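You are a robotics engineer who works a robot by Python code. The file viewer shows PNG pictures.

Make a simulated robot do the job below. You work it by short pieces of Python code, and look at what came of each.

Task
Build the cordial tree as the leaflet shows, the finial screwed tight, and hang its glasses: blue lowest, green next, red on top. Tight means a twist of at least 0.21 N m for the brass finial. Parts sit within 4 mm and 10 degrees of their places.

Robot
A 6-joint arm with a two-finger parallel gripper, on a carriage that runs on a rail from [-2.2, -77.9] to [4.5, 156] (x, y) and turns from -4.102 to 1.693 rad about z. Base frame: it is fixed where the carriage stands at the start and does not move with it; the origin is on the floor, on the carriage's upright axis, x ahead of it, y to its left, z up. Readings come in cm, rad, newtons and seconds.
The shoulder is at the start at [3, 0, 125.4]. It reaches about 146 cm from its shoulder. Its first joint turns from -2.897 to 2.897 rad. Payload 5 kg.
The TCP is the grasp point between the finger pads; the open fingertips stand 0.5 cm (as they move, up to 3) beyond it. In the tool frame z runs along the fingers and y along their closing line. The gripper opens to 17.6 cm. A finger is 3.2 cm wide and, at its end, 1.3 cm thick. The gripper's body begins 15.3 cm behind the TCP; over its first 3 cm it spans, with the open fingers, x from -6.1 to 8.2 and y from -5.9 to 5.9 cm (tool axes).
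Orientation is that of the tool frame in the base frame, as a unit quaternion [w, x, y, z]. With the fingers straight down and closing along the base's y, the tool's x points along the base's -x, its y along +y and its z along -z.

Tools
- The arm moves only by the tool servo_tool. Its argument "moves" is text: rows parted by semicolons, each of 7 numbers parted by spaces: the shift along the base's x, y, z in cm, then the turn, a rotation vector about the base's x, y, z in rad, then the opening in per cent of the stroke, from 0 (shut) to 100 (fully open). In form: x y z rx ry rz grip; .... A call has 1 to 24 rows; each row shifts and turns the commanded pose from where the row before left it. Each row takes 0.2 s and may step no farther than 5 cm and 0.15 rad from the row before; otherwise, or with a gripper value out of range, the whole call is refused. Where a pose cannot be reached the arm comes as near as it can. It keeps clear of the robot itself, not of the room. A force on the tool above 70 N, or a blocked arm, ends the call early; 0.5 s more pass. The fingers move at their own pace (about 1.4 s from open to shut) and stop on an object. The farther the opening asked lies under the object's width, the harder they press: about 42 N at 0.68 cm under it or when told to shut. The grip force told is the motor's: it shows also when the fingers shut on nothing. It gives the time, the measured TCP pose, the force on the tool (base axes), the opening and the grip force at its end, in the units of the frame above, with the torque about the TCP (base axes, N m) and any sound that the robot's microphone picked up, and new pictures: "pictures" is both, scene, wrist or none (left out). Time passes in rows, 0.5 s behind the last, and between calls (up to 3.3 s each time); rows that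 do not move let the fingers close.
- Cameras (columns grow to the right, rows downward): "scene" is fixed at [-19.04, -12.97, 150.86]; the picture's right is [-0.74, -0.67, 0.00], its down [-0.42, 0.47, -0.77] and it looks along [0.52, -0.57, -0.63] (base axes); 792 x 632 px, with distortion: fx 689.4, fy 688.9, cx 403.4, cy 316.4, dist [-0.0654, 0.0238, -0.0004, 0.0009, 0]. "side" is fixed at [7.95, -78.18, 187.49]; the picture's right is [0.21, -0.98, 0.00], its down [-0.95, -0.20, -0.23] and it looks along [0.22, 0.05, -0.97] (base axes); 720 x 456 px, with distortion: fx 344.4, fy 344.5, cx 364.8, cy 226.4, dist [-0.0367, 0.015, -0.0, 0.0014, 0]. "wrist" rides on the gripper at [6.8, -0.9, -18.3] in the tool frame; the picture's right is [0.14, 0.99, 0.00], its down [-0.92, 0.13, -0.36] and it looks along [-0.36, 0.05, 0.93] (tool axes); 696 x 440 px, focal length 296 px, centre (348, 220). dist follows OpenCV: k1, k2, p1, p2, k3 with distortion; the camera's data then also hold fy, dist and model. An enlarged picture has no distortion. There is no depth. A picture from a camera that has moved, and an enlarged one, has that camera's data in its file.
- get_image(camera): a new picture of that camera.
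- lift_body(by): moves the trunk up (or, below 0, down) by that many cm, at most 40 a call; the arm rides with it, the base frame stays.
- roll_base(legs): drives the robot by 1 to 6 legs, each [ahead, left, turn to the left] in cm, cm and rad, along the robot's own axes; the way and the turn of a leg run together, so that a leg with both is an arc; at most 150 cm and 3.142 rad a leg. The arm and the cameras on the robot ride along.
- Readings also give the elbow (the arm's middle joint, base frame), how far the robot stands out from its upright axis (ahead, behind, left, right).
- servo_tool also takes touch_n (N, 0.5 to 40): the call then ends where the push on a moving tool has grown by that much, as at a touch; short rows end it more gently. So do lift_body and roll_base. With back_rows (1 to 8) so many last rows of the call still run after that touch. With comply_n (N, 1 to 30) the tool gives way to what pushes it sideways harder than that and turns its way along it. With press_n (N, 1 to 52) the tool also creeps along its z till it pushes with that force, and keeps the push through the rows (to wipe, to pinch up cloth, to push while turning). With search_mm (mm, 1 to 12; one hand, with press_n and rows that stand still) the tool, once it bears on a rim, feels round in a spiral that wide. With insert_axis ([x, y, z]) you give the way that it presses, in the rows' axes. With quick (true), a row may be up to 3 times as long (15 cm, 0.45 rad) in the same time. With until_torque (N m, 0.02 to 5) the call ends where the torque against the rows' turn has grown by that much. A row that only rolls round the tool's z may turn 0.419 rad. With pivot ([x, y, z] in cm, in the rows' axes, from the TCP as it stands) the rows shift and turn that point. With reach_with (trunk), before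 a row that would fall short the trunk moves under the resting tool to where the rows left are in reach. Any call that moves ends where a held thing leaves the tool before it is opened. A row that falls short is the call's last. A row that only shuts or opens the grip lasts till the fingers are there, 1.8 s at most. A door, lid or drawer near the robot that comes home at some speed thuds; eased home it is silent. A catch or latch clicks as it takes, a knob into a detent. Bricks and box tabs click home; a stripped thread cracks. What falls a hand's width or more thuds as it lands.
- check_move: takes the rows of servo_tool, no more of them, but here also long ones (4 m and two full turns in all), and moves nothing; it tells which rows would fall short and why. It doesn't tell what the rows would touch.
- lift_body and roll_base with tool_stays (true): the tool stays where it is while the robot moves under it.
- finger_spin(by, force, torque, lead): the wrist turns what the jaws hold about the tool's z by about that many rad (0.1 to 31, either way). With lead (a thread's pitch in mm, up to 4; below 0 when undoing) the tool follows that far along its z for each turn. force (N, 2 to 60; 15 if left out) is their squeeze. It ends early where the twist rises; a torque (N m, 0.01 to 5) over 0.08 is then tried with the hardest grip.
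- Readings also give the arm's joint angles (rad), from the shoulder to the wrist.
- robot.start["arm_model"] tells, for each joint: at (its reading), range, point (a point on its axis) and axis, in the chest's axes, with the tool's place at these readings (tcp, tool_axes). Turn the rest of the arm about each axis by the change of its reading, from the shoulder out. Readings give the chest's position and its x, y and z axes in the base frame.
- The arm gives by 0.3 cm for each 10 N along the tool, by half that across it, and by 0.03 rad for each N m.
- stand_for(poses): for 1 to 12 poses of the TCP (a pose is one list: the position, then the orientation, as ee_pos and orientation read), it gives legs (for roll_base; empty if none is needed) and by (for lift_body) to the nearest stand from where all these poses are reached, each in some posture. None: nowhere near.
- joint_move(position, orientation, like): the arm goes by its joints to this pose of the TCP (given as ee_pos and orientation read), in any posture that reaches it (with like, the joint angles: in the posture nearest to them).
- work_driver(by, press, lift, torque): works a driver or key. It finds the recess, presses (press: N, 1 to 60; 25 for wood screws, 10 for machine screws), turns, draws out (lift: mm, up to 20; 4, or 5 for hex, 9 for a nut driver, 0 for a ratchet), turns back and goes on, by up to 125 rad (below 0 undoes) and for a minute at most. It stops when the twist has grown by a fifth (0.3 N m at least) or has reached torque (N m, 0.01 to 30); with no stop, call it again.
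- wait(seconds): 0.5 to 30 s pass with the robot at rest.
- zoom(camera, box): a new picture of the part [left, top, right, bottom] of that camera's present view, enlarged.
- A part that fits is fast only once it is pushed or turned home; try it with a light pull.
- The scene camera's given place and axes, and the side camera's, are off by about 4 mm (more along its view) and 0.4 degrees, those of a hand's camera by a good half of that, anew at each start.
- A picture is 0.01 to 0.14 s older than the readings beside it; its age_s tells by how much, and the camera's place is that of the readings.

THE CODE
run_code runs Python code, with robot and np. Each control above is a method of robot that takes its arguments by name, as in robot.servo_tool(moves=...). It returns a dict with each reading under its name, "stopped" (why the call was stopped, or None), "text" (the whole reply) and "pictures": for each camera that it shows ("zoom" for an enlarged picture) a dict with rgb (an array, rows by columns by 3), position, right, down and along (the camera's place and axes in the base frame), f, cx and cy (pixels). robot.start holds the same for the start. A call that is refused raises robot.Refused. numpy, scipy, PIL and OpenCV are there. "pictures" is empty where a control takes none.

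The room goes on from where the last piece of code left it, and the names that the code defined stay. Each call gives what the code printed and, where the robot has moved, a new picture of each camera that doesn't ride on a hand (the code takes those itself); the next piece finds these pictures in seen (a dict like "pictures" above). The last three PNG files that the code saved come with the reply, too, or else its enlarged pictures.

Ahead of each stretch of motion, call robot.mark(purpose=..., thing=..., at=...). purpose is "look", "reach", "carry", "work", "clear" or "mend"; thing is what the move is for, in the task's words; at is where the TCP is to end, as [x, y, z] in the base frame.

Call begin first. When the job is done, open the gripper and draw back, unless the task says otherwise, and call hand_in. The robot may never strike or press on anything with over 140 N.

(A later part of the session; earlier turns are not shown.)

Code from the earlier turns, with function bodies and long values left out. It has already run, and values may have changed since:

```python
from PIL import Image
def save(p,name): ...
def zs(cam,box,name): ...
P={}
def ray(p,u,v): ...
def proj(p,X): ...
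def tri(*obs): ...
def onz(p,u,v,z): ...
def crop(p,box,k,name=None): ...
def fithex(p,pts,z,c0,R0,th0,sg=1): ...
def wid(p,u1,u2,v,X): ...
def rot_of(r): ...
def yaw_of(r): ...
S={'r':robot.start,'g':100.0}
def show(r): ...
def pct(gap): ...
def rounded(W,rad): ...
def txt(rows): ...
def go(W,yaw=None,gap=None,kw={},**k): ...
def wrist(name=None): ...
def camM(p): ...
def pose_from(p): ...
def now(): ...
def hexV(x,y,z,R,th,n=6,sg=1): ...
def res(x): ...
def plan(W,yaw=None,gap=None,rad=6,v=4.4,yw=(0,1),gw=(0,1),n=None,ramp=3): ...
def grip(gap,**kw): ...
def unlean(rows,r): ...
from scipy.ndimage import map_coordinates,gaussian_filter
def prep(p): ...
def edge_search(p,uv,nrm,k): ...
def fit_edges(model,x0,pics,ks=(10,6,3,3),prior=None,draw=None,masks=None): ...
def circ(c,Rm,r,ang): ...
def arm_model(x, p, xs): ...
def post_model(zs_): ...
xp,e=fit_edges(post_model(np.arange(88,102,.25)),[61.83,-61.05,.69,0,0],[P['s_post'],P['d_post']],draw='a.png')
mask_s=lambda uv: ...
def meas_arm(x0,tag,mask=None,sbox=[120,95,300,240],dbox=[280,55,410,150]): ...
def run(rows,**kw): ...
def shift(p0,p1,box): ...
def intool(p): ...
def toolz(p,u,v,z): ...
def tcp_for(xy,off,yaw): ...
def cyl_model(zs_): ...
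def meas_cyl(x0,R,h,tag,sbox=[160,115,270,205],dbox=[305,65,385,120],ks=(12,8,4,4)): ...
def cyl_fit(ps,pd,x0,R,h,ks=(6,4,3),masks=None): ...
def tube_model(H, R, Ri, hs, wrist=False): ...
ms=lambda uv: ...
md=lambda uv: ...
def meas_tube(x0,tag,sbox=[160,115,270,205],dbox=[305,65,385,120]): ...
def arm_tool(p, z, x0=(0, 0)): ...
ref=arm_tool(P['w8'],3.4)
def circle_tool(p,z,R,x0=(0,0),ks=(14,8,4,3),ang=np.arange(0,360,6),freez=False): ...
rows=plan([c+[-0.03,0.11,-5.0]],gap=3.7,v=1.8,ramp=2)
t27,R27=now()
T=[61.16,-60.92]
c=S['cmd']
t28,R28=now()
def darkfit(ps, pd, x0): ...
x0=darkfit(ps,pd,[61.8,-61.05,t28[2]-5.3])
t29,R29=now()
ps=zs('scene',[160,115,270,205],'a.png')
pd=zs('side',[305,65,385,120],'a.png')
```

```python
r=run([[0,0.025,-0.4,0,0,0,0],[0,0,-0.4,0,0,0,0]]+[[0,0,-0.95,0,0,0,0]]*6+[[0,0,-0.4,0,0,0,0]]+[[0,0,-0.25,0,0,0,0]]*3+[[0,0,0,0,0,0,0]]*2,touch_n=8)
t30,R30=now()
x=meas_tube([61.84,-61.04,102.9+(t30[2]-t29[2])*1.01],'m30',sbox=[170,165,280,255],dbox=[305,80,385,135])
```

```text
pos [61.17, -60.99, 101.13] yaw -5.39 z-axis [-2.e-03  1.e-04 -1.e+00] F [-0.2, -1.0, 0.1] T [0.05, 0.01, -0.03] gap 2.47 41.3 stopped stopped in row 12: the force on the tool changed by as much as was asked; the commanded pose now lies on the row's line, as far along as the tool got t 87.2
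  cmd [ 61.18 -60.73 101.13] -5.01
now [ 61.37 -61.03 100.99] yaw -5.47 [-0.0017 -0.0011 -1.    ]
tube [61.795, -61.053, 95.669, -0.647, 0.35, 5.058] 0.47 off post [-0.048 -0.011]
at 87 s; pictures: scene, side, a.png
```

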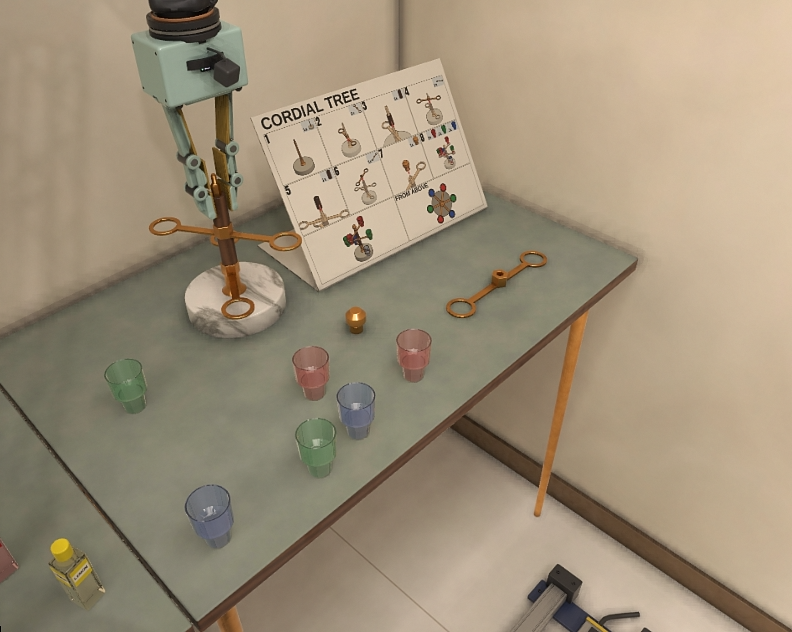

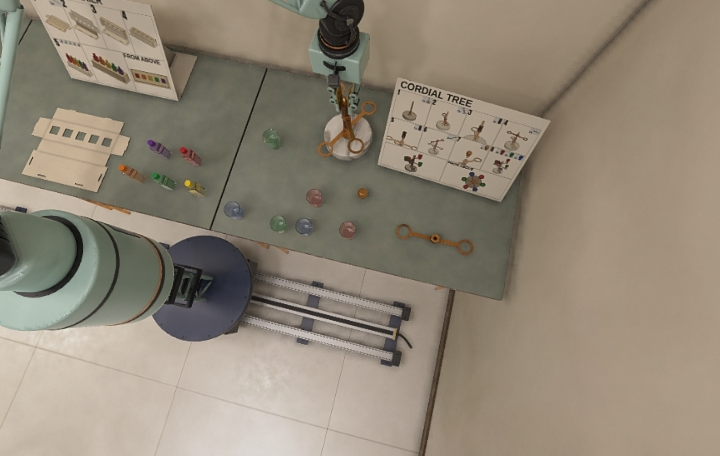

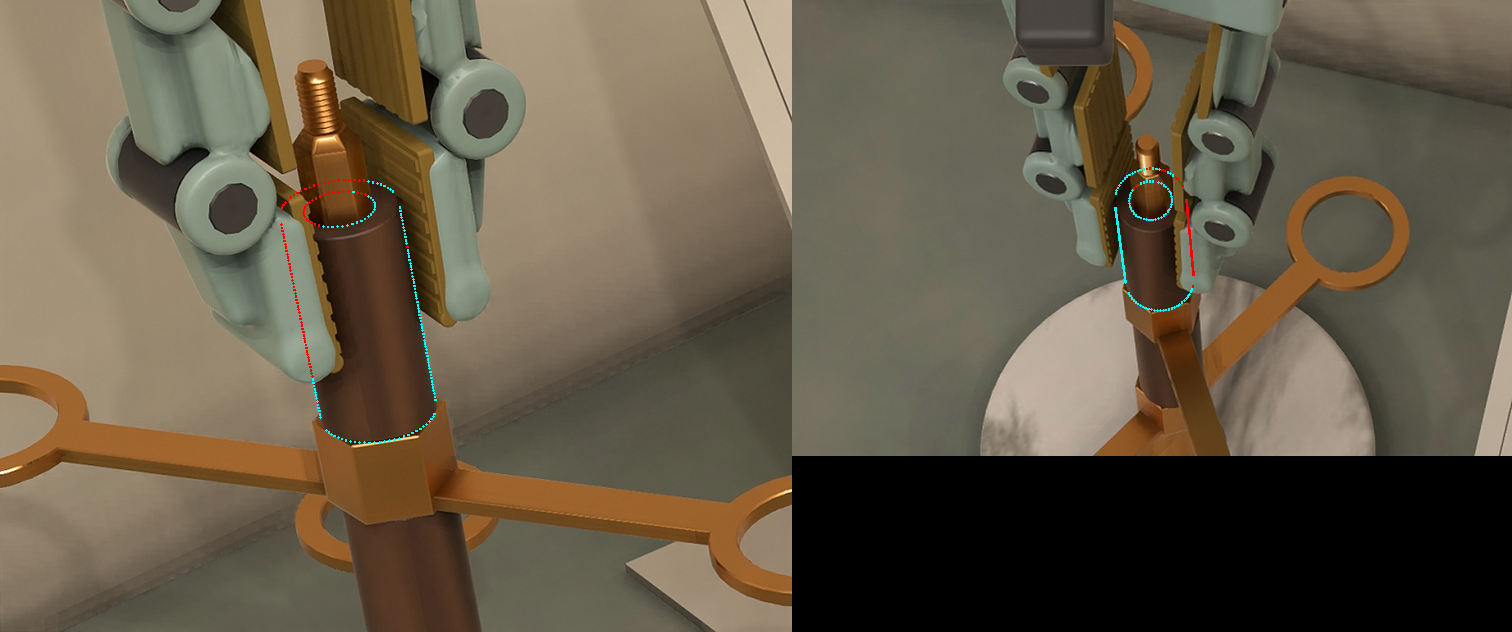

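```python
c=S['cmd'].copy()
robot.mark(purpose='clear',thing='second spacer',at=[c[0],c[1],108])
r=run([[0,0,0,0,0,0,pct(4.4)]])
robot.mark(purpose='reach',thing='third arm (for the red glasses)',at=[32.9,-95.0,83.4])
r=go([[c[0],c[1],112],[32.9,-95.0,102],[32.9,-95.0,88.0]],yaw=-2.3,rad=[4.5,11],yw=(.25,.88),v=4.2)
t31,R31=now()
P['w31']=zs('wrist',[190,110,506,310],'a.png')
xw=arm_tool(P['w31'],t31[2]-79.95);print(xw-ref)
```

```text
pos [61.16, -60.98, 101.12] yaw -5.39 z-axis [-2.e-03  1.e-04 -1.e+00] F [0.5, -0.1, 0.0] T [0.0, -0.02, 0.04] gap 4.33 0.1 stopped None t 88.0
  cmd [ 61.18 -60.73 101.13] -5.01
   ['mean force: [0.5, -0.17, 0.41]']
19 rows
pos [32.82, -95.25, 87.59] yaw -2.52 z-axis [-4.e-03  1.e-04 -1.e+00] F [0.1, 0.9, -0.3] T [-0.01, 0.03, -0.02] gap 4.33 0.0 stopped None t 92.3
  cmd [ 32.9 -95.   88. ] -2.28
now [ 32.99 -95.06  87.44] yaw -2.56 [-1.9e-03  1.0e-04 -1.0e+00]
arm in tool: x -0.097 y 0.052 z 7.707 turn -0.13 [ 0.017 -0.069  2.366  1.884 10.   ] 0.45
[-0.05020517  0.0758797   4.01580937 -0.29370072]
at 92 s; pictures: scene, side, a.png
```

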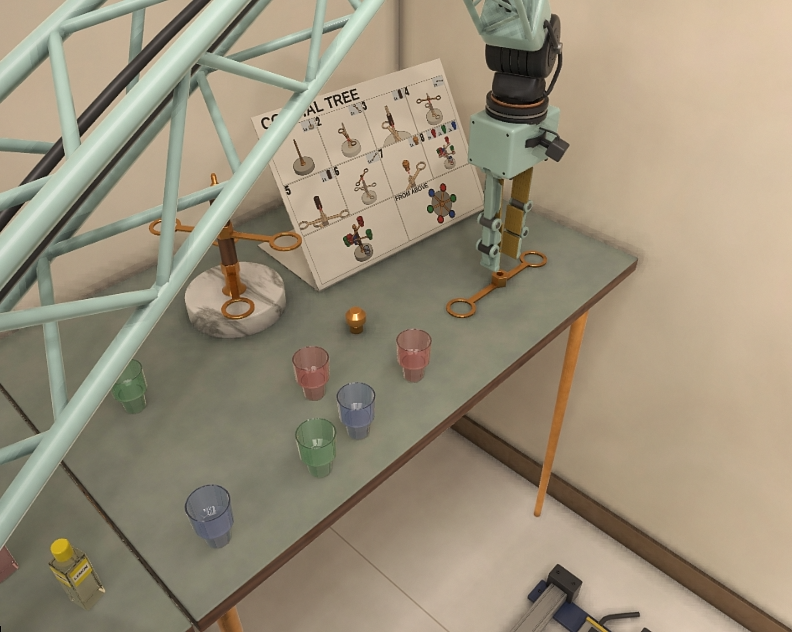

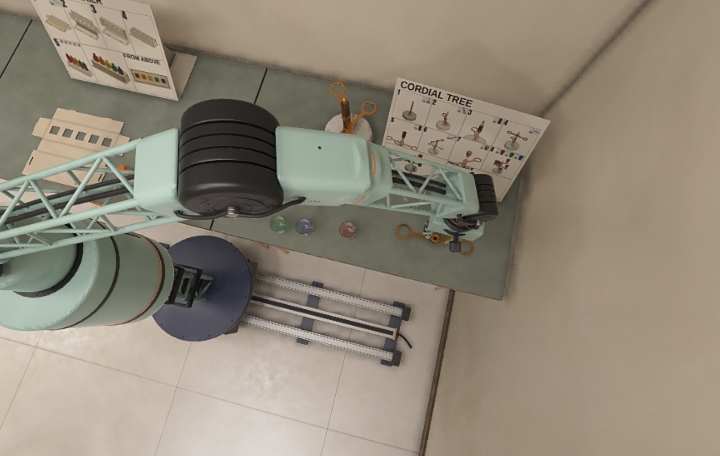

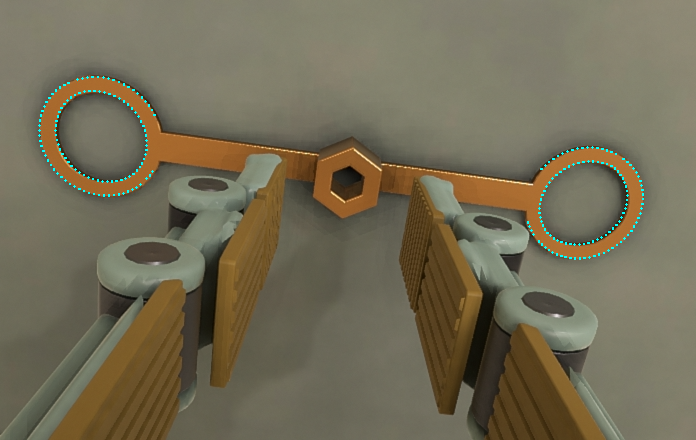

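```python
c=S['cmd'].copy()
r=go([c+[0.02,0.07,-4.15]],yaw=-2.5,gap=3.7,v=1.5,ramp=2)
t32,R32=now()
P['w32']=zs('wrist',[160,90,540,330],'a.png')
xh=arm_tool(P['w32'],3.5);print(xh-ref)
```

```text
4 rows
pos [32.73, -95.01, 83.77] yaw -2.98 z-axis [-2.e-03  1.e-04 -1.e+00] F [-0.2, 0.4, 0.1] T [0.01, 0.03, 0.01] gap 3.6 0.6 stopped None t 93.8
  cmd [ 32.92 -94.93  83.85] -2.5
now [ 32.94 -94.98  83.77] yaw -2.88 [-8.0e-04  2.5e-03 -1.0e+00]
arm in tool: x -0.144 y -0.121 z 4.048 turn 0.17 [-1.390e-01  5.000e-03  2.360e+00  1.889e+00  1.000e+01] 0.49
[-0.09708844 -0.09719956  0.35672636  0.00282442]
at 94 s; pictures: scene, side, a.png
```

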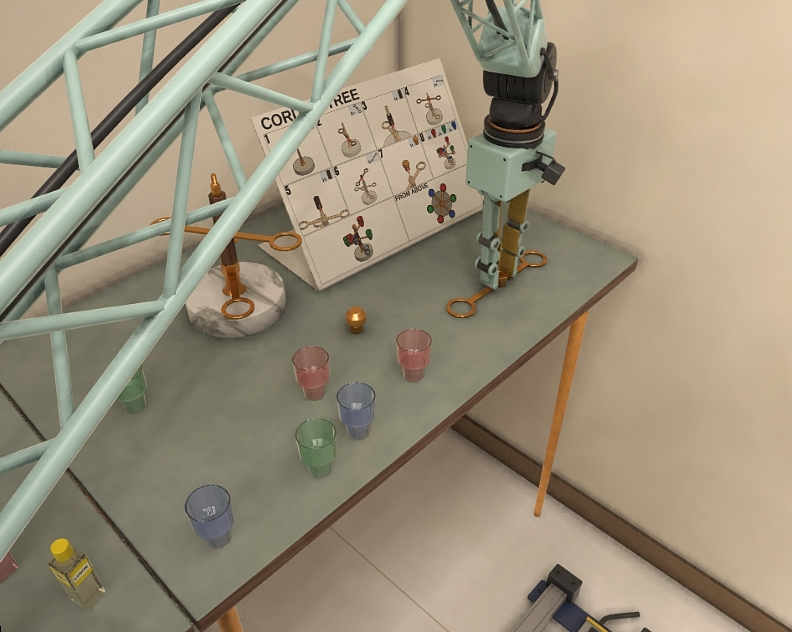

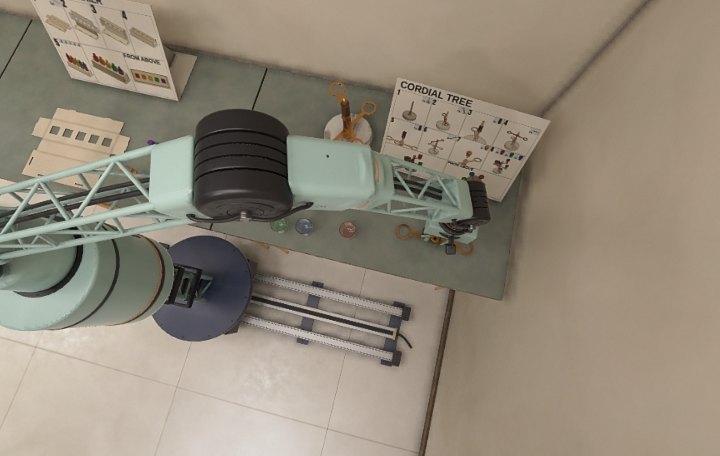

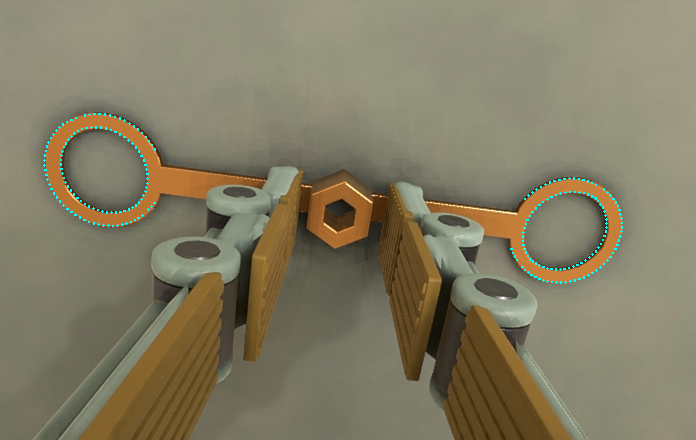

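```python
r=run([[0.05,-0.08,-0.3,0,0,0,pct(3.3)]]+[[0,0,0,0,0,0,0]]*4)
t33,R33=now()
P['w33']=zs('wrist',[160,90,540,330],'a.png')
xh=arm_tool(P['w33'],3.5);print(xh-ref)
```

```text
pos [32.94, -94.96, 83.7] yaw -2.98 z-axis [-2.e-03  1.e-04 -1.e+00] F [-0.3, 0.0, 1.1] T [0.05, -0.03, 0.02] gap 2.45 41.7 stopped None t 95.0
  cmd [ 32.97 -95.01  83.55] -2.5
   ['mean force: [-0.28, 0.21, 1.91]']
now [ 32.97 -95.13  83.64] yaw -2.94 [-0.0021  0.0015 -1.    ]
arm in tool: x -0.090 y -0.015 z 3.936 turn 0.14 [-0.064 -0.031  2.358  1.889 10.   ] 0.49
[-0.0434325   0.00898645  0.244656   -0.0299722 ]
at 95 s; pictures: scene, side, a.png
```

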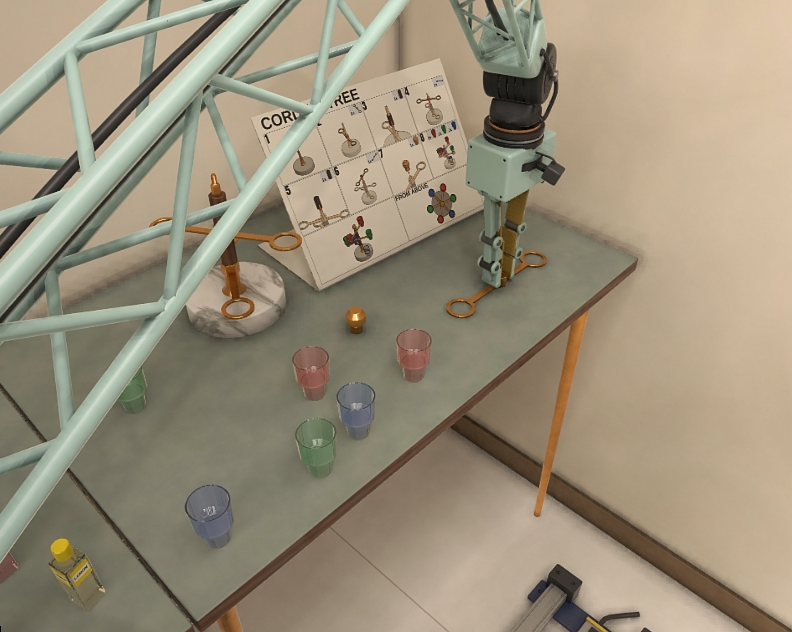

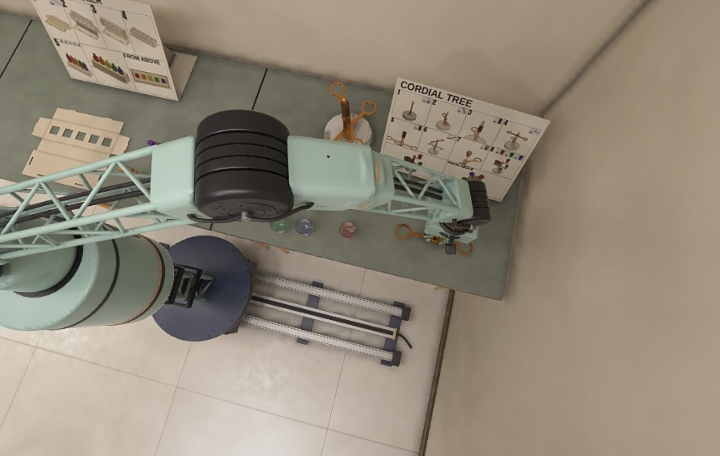

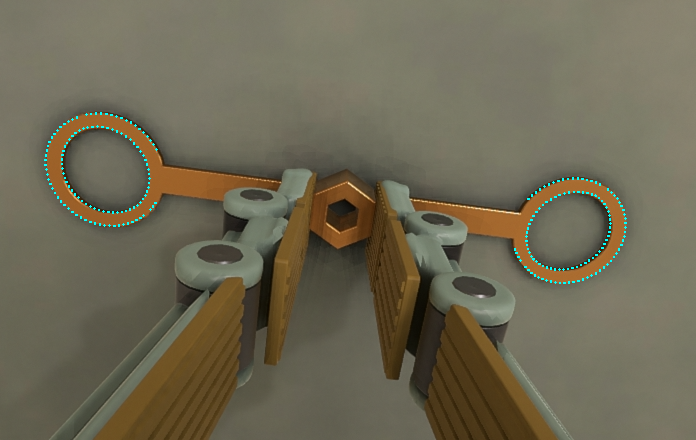

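```python
T=[61.2,-60.76]
robot.mark(purpose='carry',thing='third arm (for the red glasses)',at=[T[0],T[1],104.6])
c=S['cmd'].copy()
r=go([[c[0],c[1],97],[48,-66,113.2],[T[0],T[1],113.2],[T[0],T[1],109.0]],yaw=-0.55,rad=[6,10,2.5],yw=(.12,.8),v=3.8,ramp=4)
t34,R34=now()
xa=meas_arm([61.8,-61.05,t34[2]-3.8,89.1],'m34',None,sbox=[110,100,310,260],dbox=[280,55,410,150])
P['w34']=zs('wrist',[290,160,406,248],'b.png')
```

```text
21 rows
pos [60.95, -60.68, 108.82] yaw -1.03 z-axis [ 0.  0. -1.] F [-0.4, 0.4, -1.2] T [0.03, 0.01, 0.02] gap 2.45 40.9 stopped None t 99.6
  cmd [ 61.2  -60.76 109.  ] -0.53
now [ 61.1  -60.8  108.81] yaw -1.10 [ 2.e-03 -3.e-04 -1.e+00]
arm [61.648, -60.9, 104.985, 89.285, -0.026, -0.282, 2.425, 1.859, 10.074] 0.34 off post [-0.146  0.145]
at 100 s; pictures: scene, side, a.png, b.png
```

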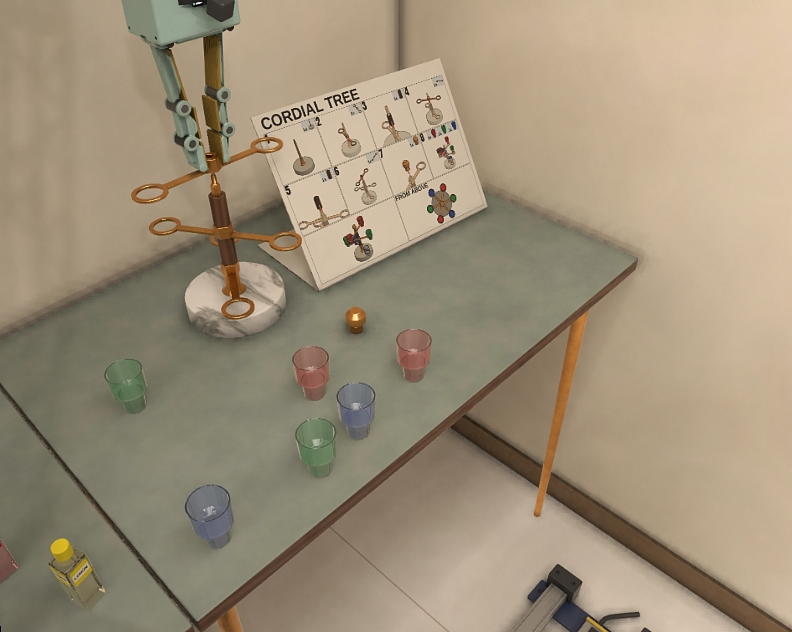

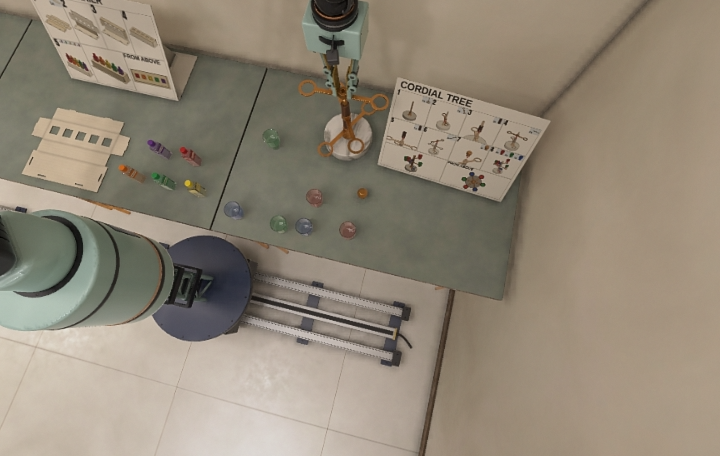

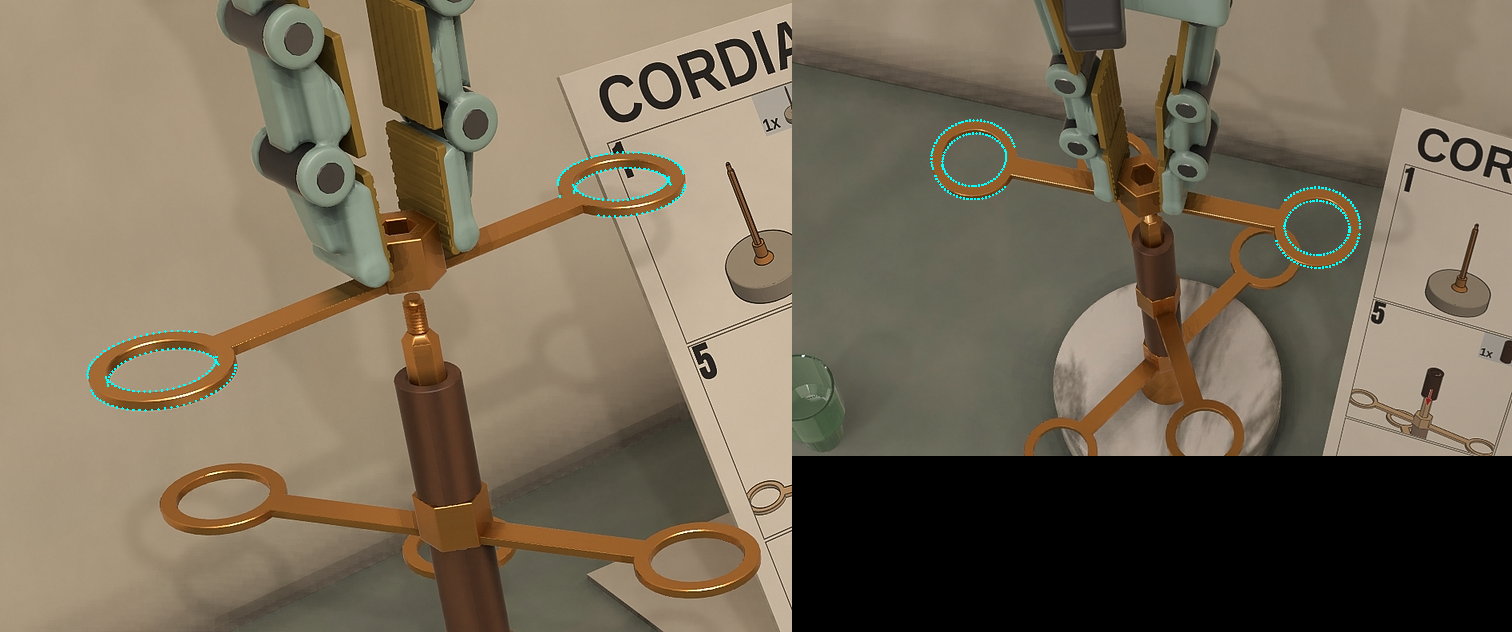

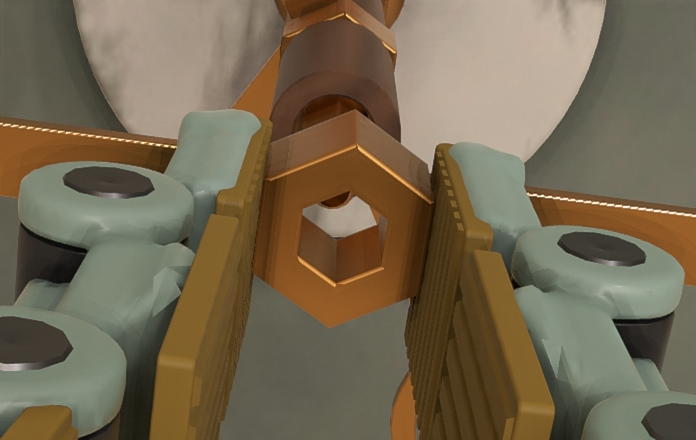

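```python
r=run([[0.07,-0.12,-0.2,0,0,-0.002,0],[0,0,-0.4,0,0,0,0]]+[[0,0,-0.5,0,0,0,0]]*2+[[0,0,-0.45,0,0,0,0]],touch_n=5)
t35,R35=now()
xa=meas_arm([61.8,-61.05,104.985+t35[2]-t34[2],89.1],'m35',None,sbox=[110,100,310,260],dbox=[280,55,410,150])
P['w35']=zs('wrist',[290,160,406,248],'b.png')
```

```text
pos [61.11, -60.91, 106.75] yaw -1.03 z-axis [-0.002  0.    -1.   ] F [0.2, 0.3, -1.4] T [0.02, 0.0, -0.01] gap 2.45 41.8 stopped None t 101.1
  cmd [ 61.27 -60.88 106.95] -0.64
now [ 61.25 -61.04 106.78] yaw -1.07 [ 2.e-04  3.e-04 -1.e+00]
arm [61.81, -61.104, 102.868, 89.234, -0.03, -0.148, 2.425, 1.86, 10.07] 0.29 off post [ 0.005 -0.059]
at 101 s; pictures: scene, side, a.png, b.png
```

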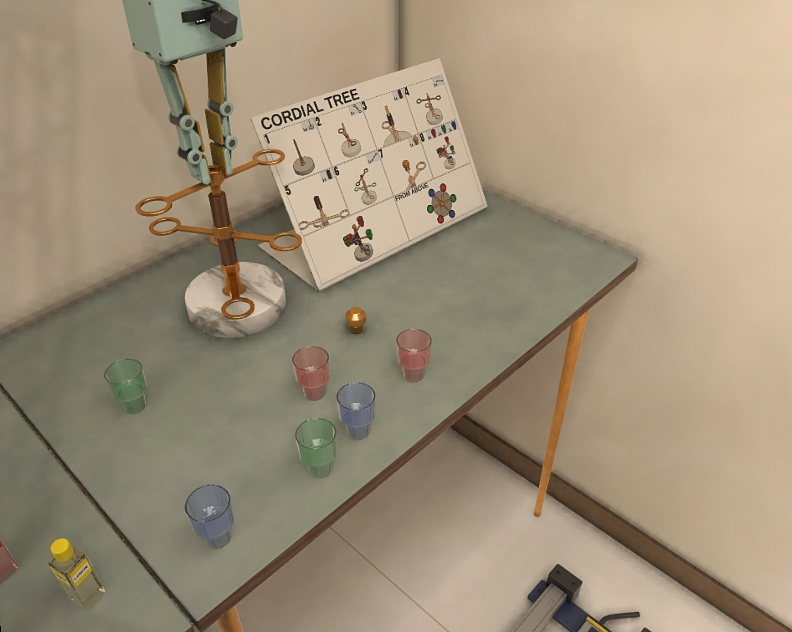

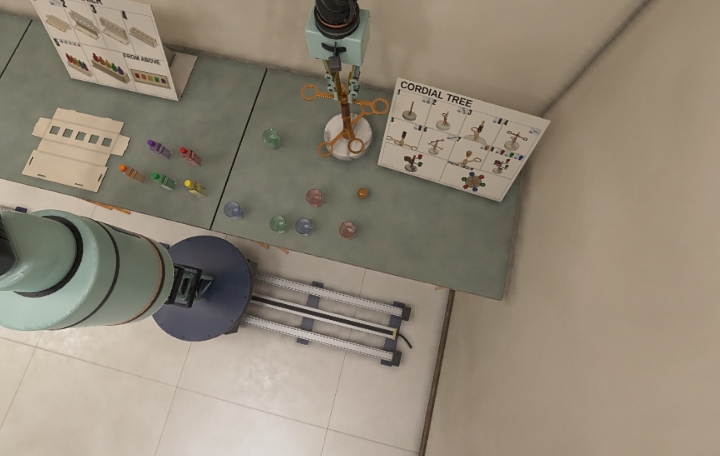

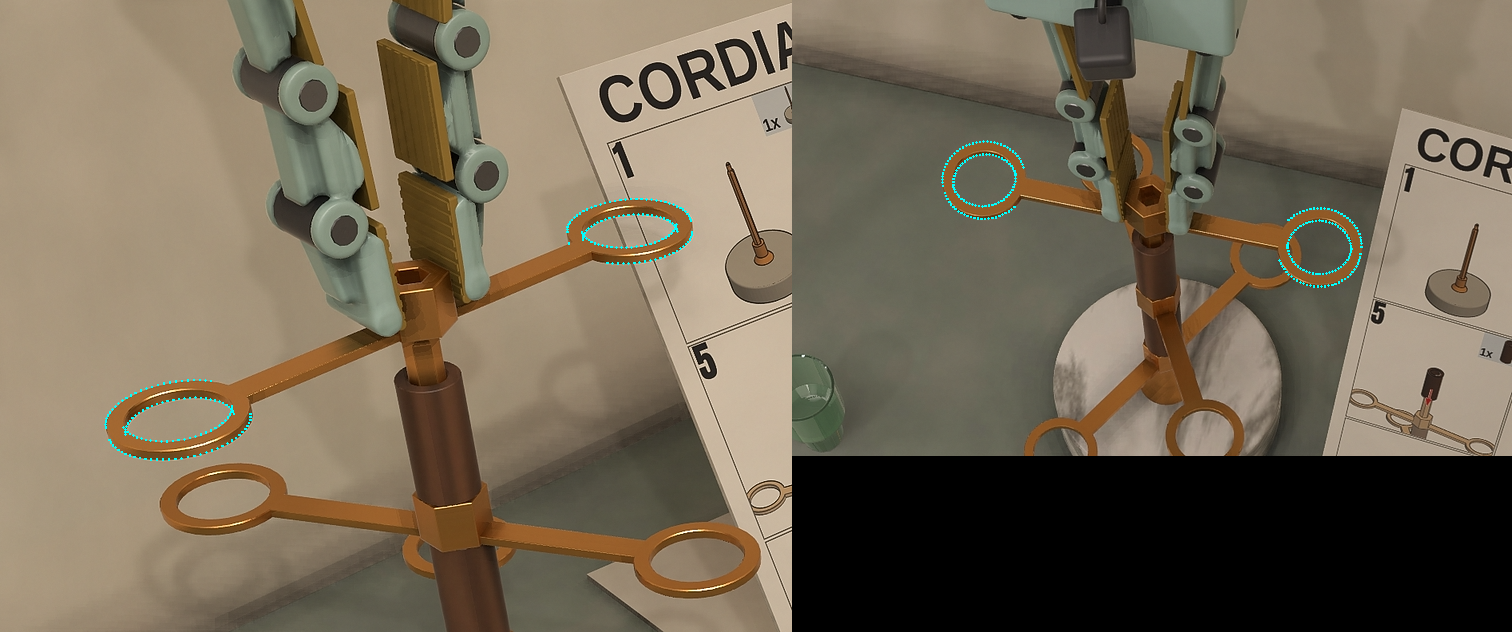

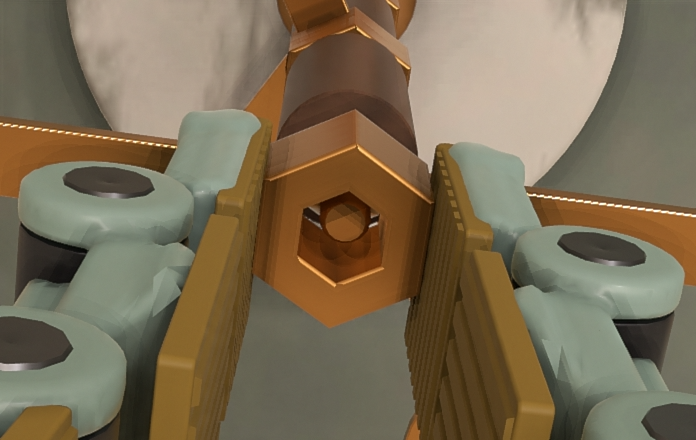

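```python
r=run([[0,0.05,-0.15,0,0,0,0]]+[[0,0,-0.3,0,0,0,0]]*3+[[0,0,-0.4,0,0,0,0]]*2+[[0,0,-0.25,0,0,0,0]]*3+[[0,0,0,0,0,0,0]]*2,touch_n=8)
t36,R36=now()
xa=meas_arm([61.8,-61.05,104.985+t36[2]-t34[2],89.1],'m36',None,sbox=[110,100,310,260],dbox=[280,55,410,150])
P['w36']=zs('wrist',[290,160,406,248],'b.png')
P['s_fin2']=zs('scene',[325,295,385,343],'c.png')
```

```text
pos [61.16, -60.93, 104.63] yaw -1.03 z-axis [-0.002  0.    -1.   ] F [0.0, 0.2, 0.4] T [0.03, 0.0, -0.01] gap 2.45 41.5 stopped stopped in row 10: the force on the tool changed by as much as was asked; the commanded pose now lies on the row's line, as far along as the tool got t 103.7
  cmd [ 61.27 -60.83 104.35] -0.64
now [ 61.29 -61.02 104.6 ] yaw -1.10 [-2.e-04  6.e-04 -1.e+00]
arm [61.843, -61.078, 100.73, 89.224, -0.042, -0.097, 2.429, 1.86, 10.072] 0.31 off post [ 0.026 -0.034]
at 104 s; pictures: scene, side, a.png, b.png, c.png
```

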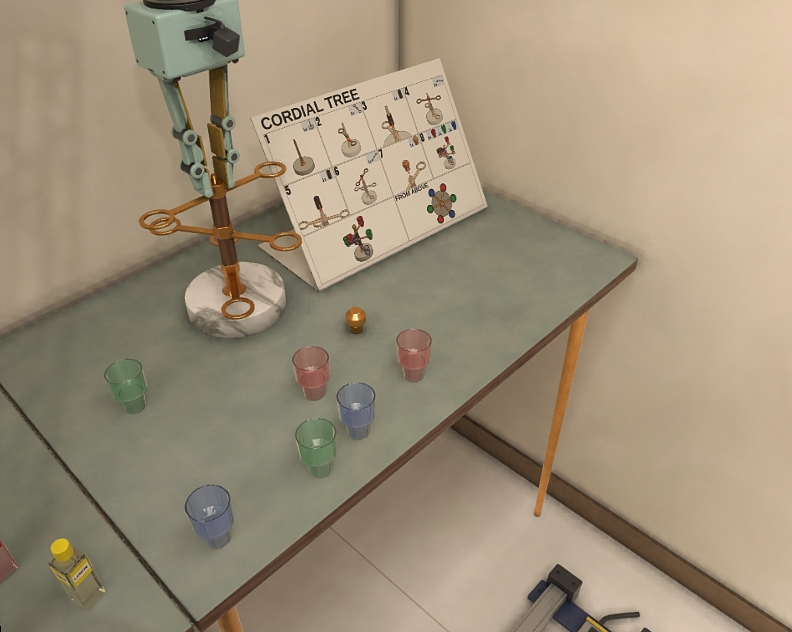

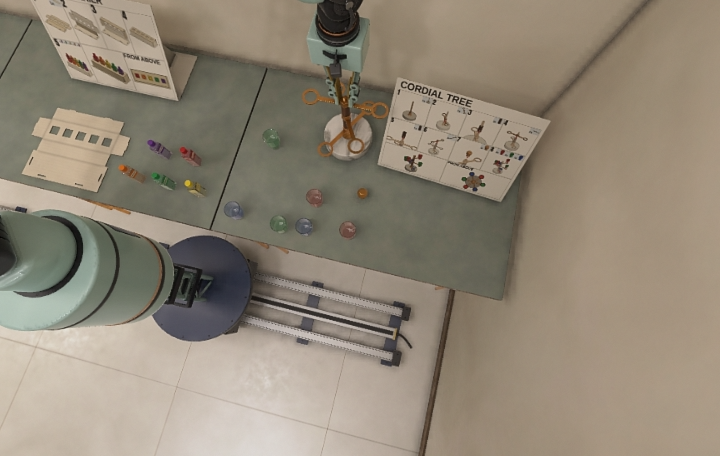

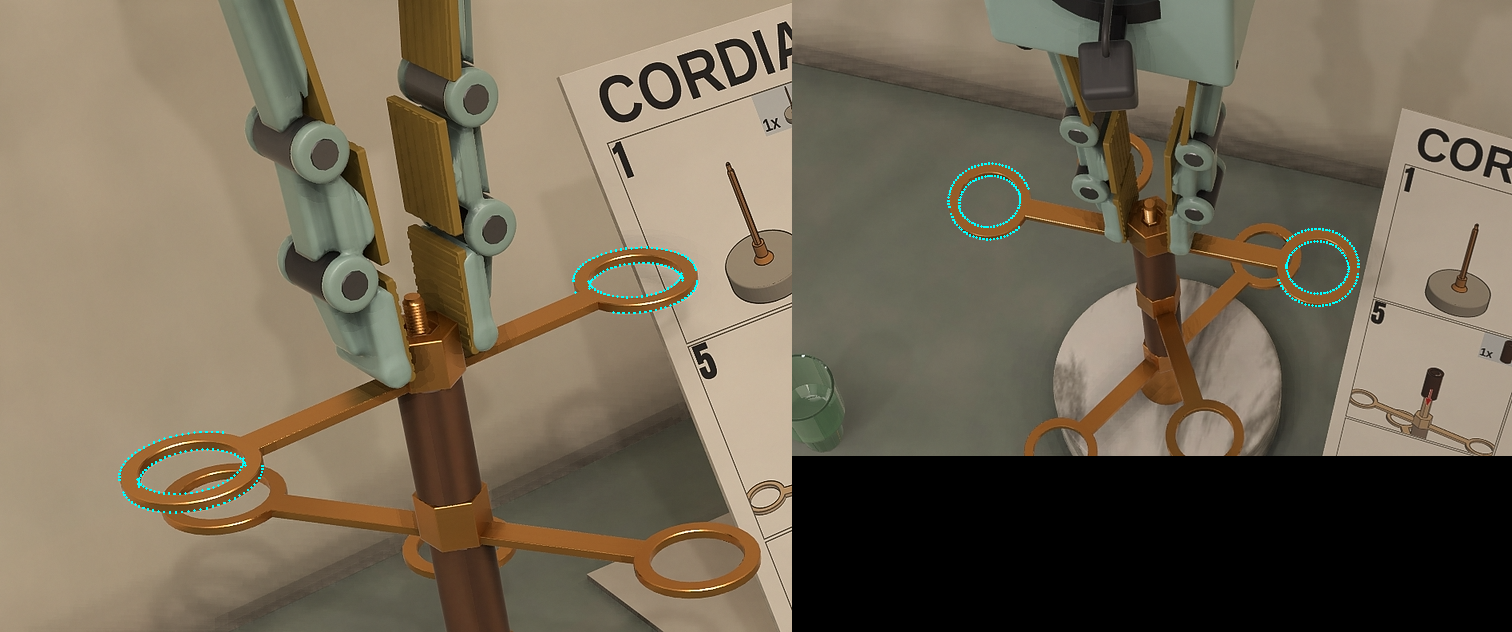

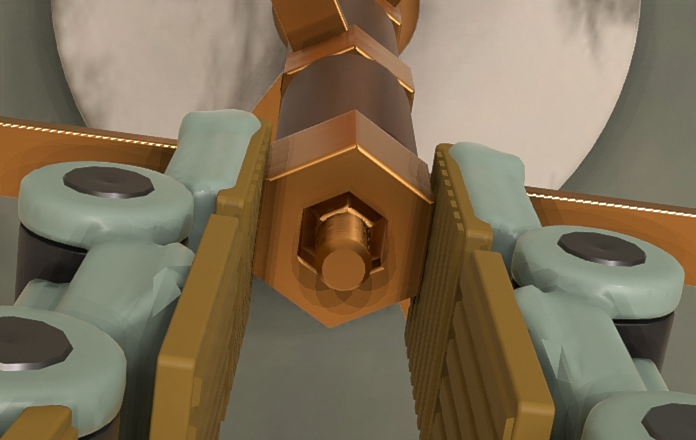

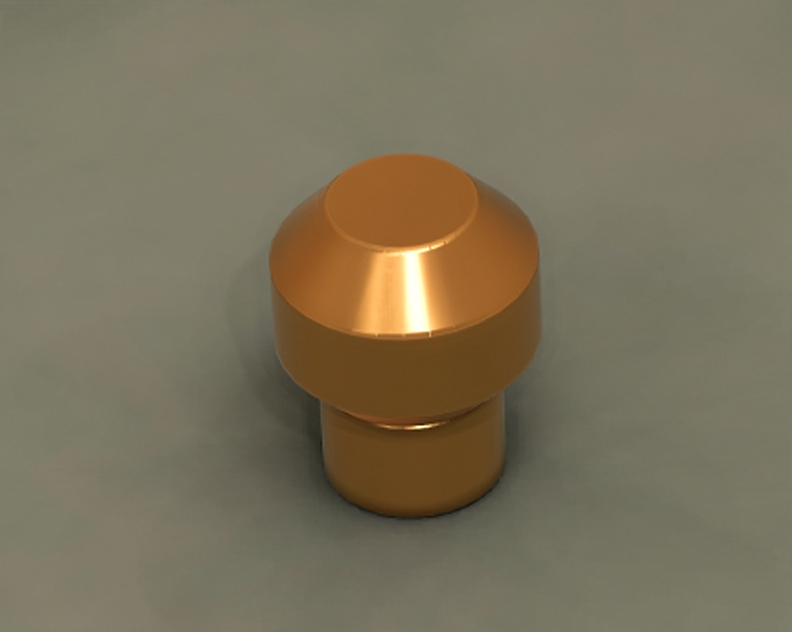

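```python
a=crop(P['s8'],(290,110,470,330),4);b=crop(P['m13'][0],(300,190,480,410),4)
o=Image.new('RGB',(a.width*2,a.height));o.paste(a,(0,0));o.paste(b,(a.width,0));o.save('a.png')
for p,zz in ((P['s8'],106.884),(P['m13'][0],86.64)):
    print(p['f'],[proj(p,[xp[0]+xp[3]*(z-103)/100,xp[1],z]).round(1) for z in (zz,zz+4)])
```

```text
2932.1 [array([397.9, 270.7]), array([376.1, 156.8])]
2970.7 [array([403.5, 335. ]), array([386.3, 245.3])]
at 104 s; pictures: a.png
```

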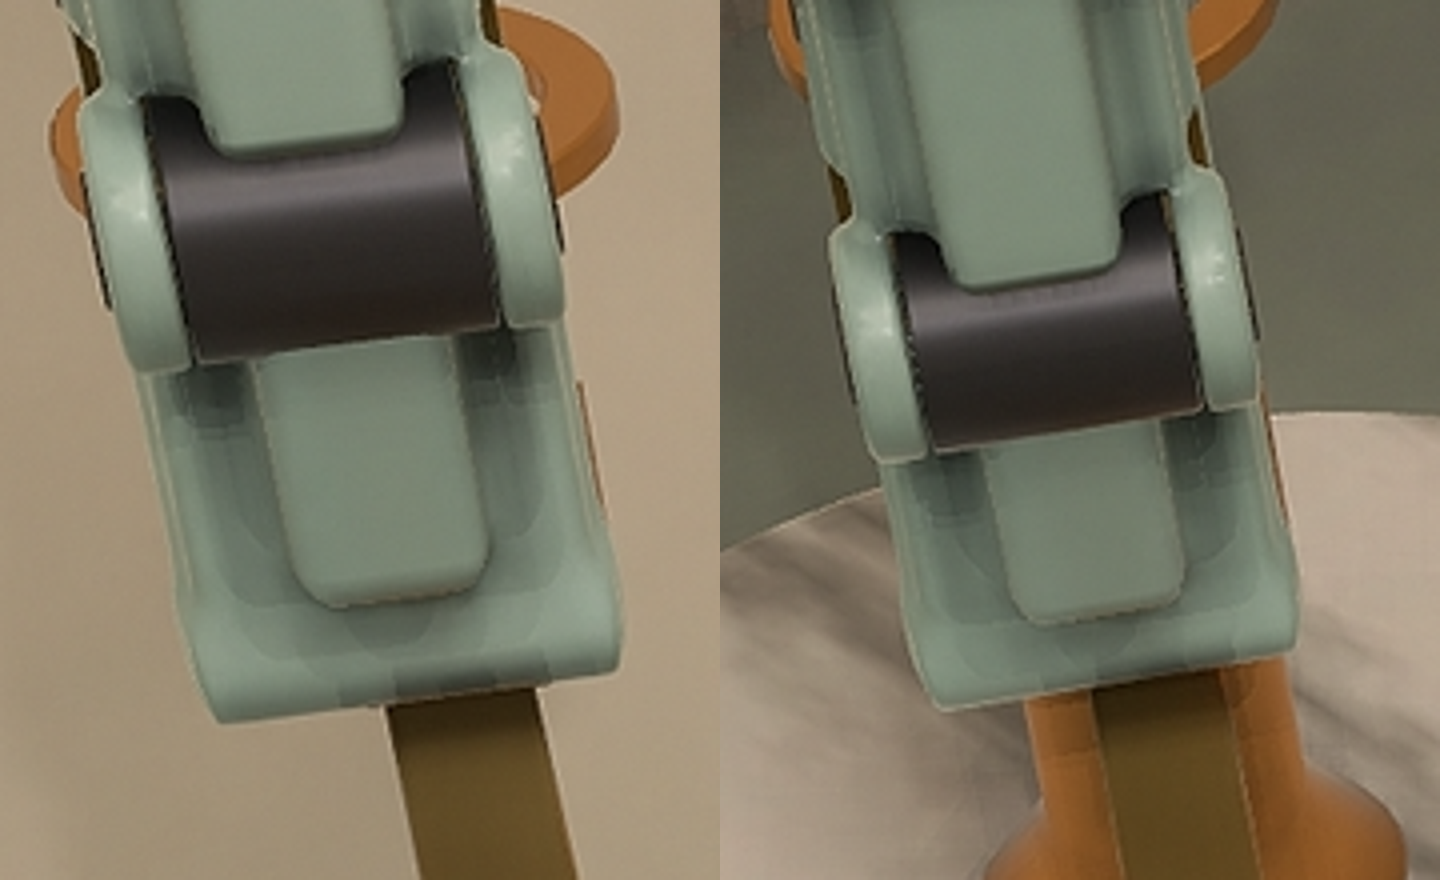

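```python
BIAS=np.array([0.31,0.02])
c=S['cmd'].copy()
robot.mark(purpose='clear',thing='third arm (for the red glasses)',at=[c[0],c[1],108.5])
r=run([[0,0,0,0,0,0,pct(5.0)]])
robot.mark(purpose='reach',thing='brass finial',at=[41.95,-69.78,84.0])
r=go([[c[0],c[1],112],[41.95,-69.78,105],[41.95,-69.78,88.5]],yaw=-5,rad=[4.5,9],yw=(.25,.88),v=4.0)
t37,R37=now()
P['w37']=zs('wrist',[280,140,416,226],'b.png')
xf=circle_tool(P['w37'],t37[2]-83.9,.89,x0=(-.3,0),ks=(10,6,3))
```

```text
pos [61.15, -60.93, 104.62] yaw -1.03 z-axis [-0.002  0.    -1.   ] F [0.6, 0.4, 0.2] T [0.0, 0.02, 0.0] gap 4.91 0.1 stopped None t 104.3
  cmd [ 61.27 -60.83 104.35] -0.64
   ['mean force: [0.36, 0.31, -0.24]']
14 rows
pos [41.71, -69.88, 88.74] yaw -5.50 z-axis [-0.0019  0.0021 -1.    ] F [0.4, -0.9, -0.5] T [0.0, 0.0, -0.02] gap 4.96 0.1 stopped None t 107.6
  cmd [ 41.95 -69.78  88.5 ] -5.02
now [ 41.69 -69.82  88.62] yaw -5.68 [-0.0011  0.0033 -1.    ]
circle in tool [-0.602 -0.024  0.898] 0.25
at 108 s; pictures: scene, side, b.png, a.png
```

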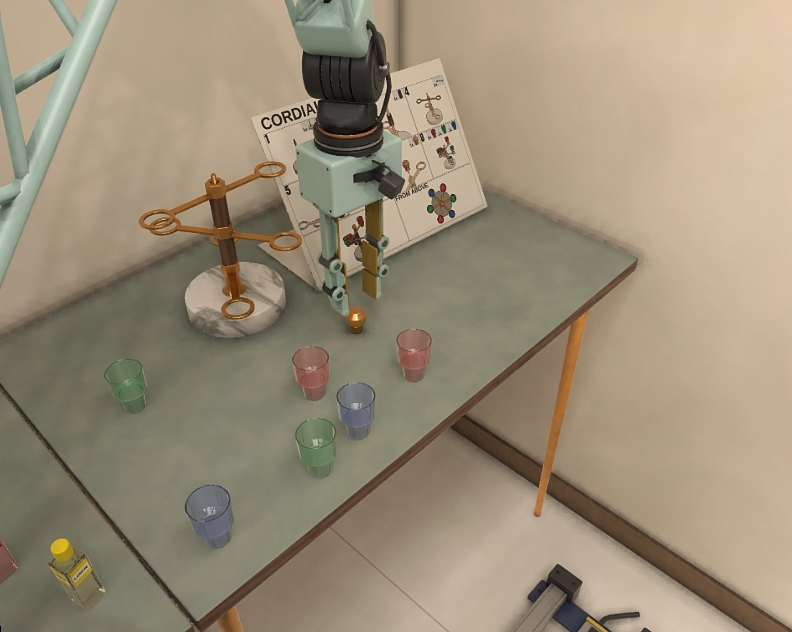

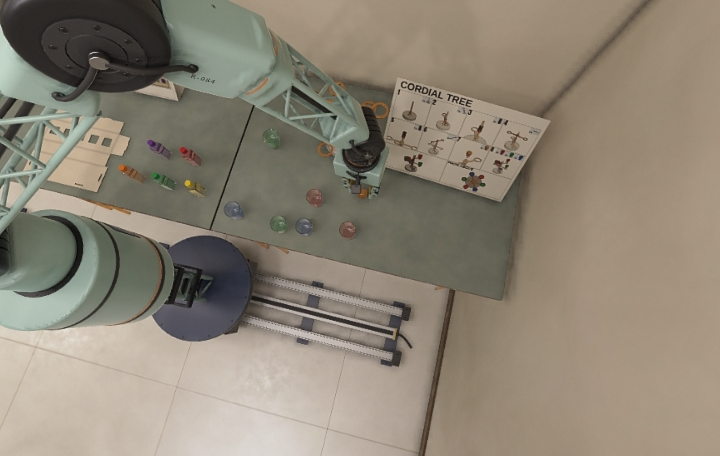

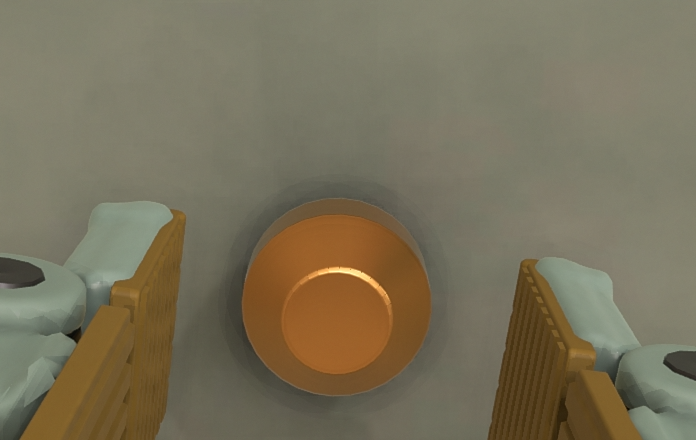

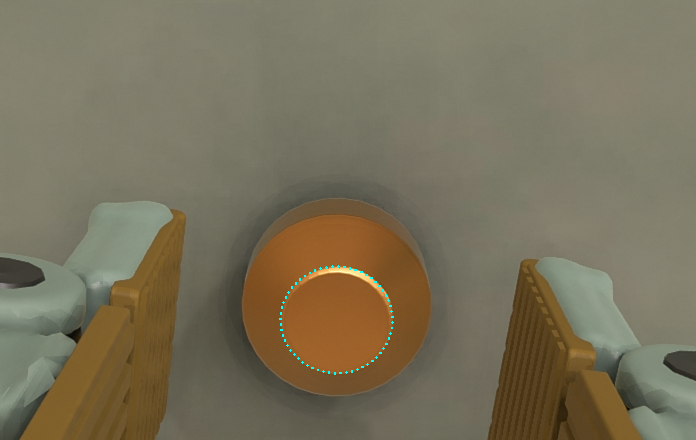

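```python
c=S['cmd'].copy()
r=go([c+[0.12,-0.02,-4.55]],gap=4.3,v=1.6,ramp=2)
t38,R38=now()
P['w38']=zs('wrist',[280,170,416,256],'b.png')
xf=circle_tool(P['w38'],t38[2]-83.9,.89,x0=(-.35,0),ks=(10,6,3))
```

```text
4 rows
pos [42.04, -70.0, 84.21] yaw -5.50 z-axis [-0.0038  0.0042 -1.    ] F [0.6, -0.4, 0.3] T [0.01, -0.03, 0.01] gap 4.36 0.1 stopped None t 108.8
  cmd [ 42.07 -69.8   83.95] -5.02
now [ 42.27 -70.08  84.19] yaw -5.51 [-0.0029  0.004  -1.    ]
circle in tool [-0.252  0.164  0.862] 0.36
at 109 s; pictures: scene, side, b.png, a.png
```

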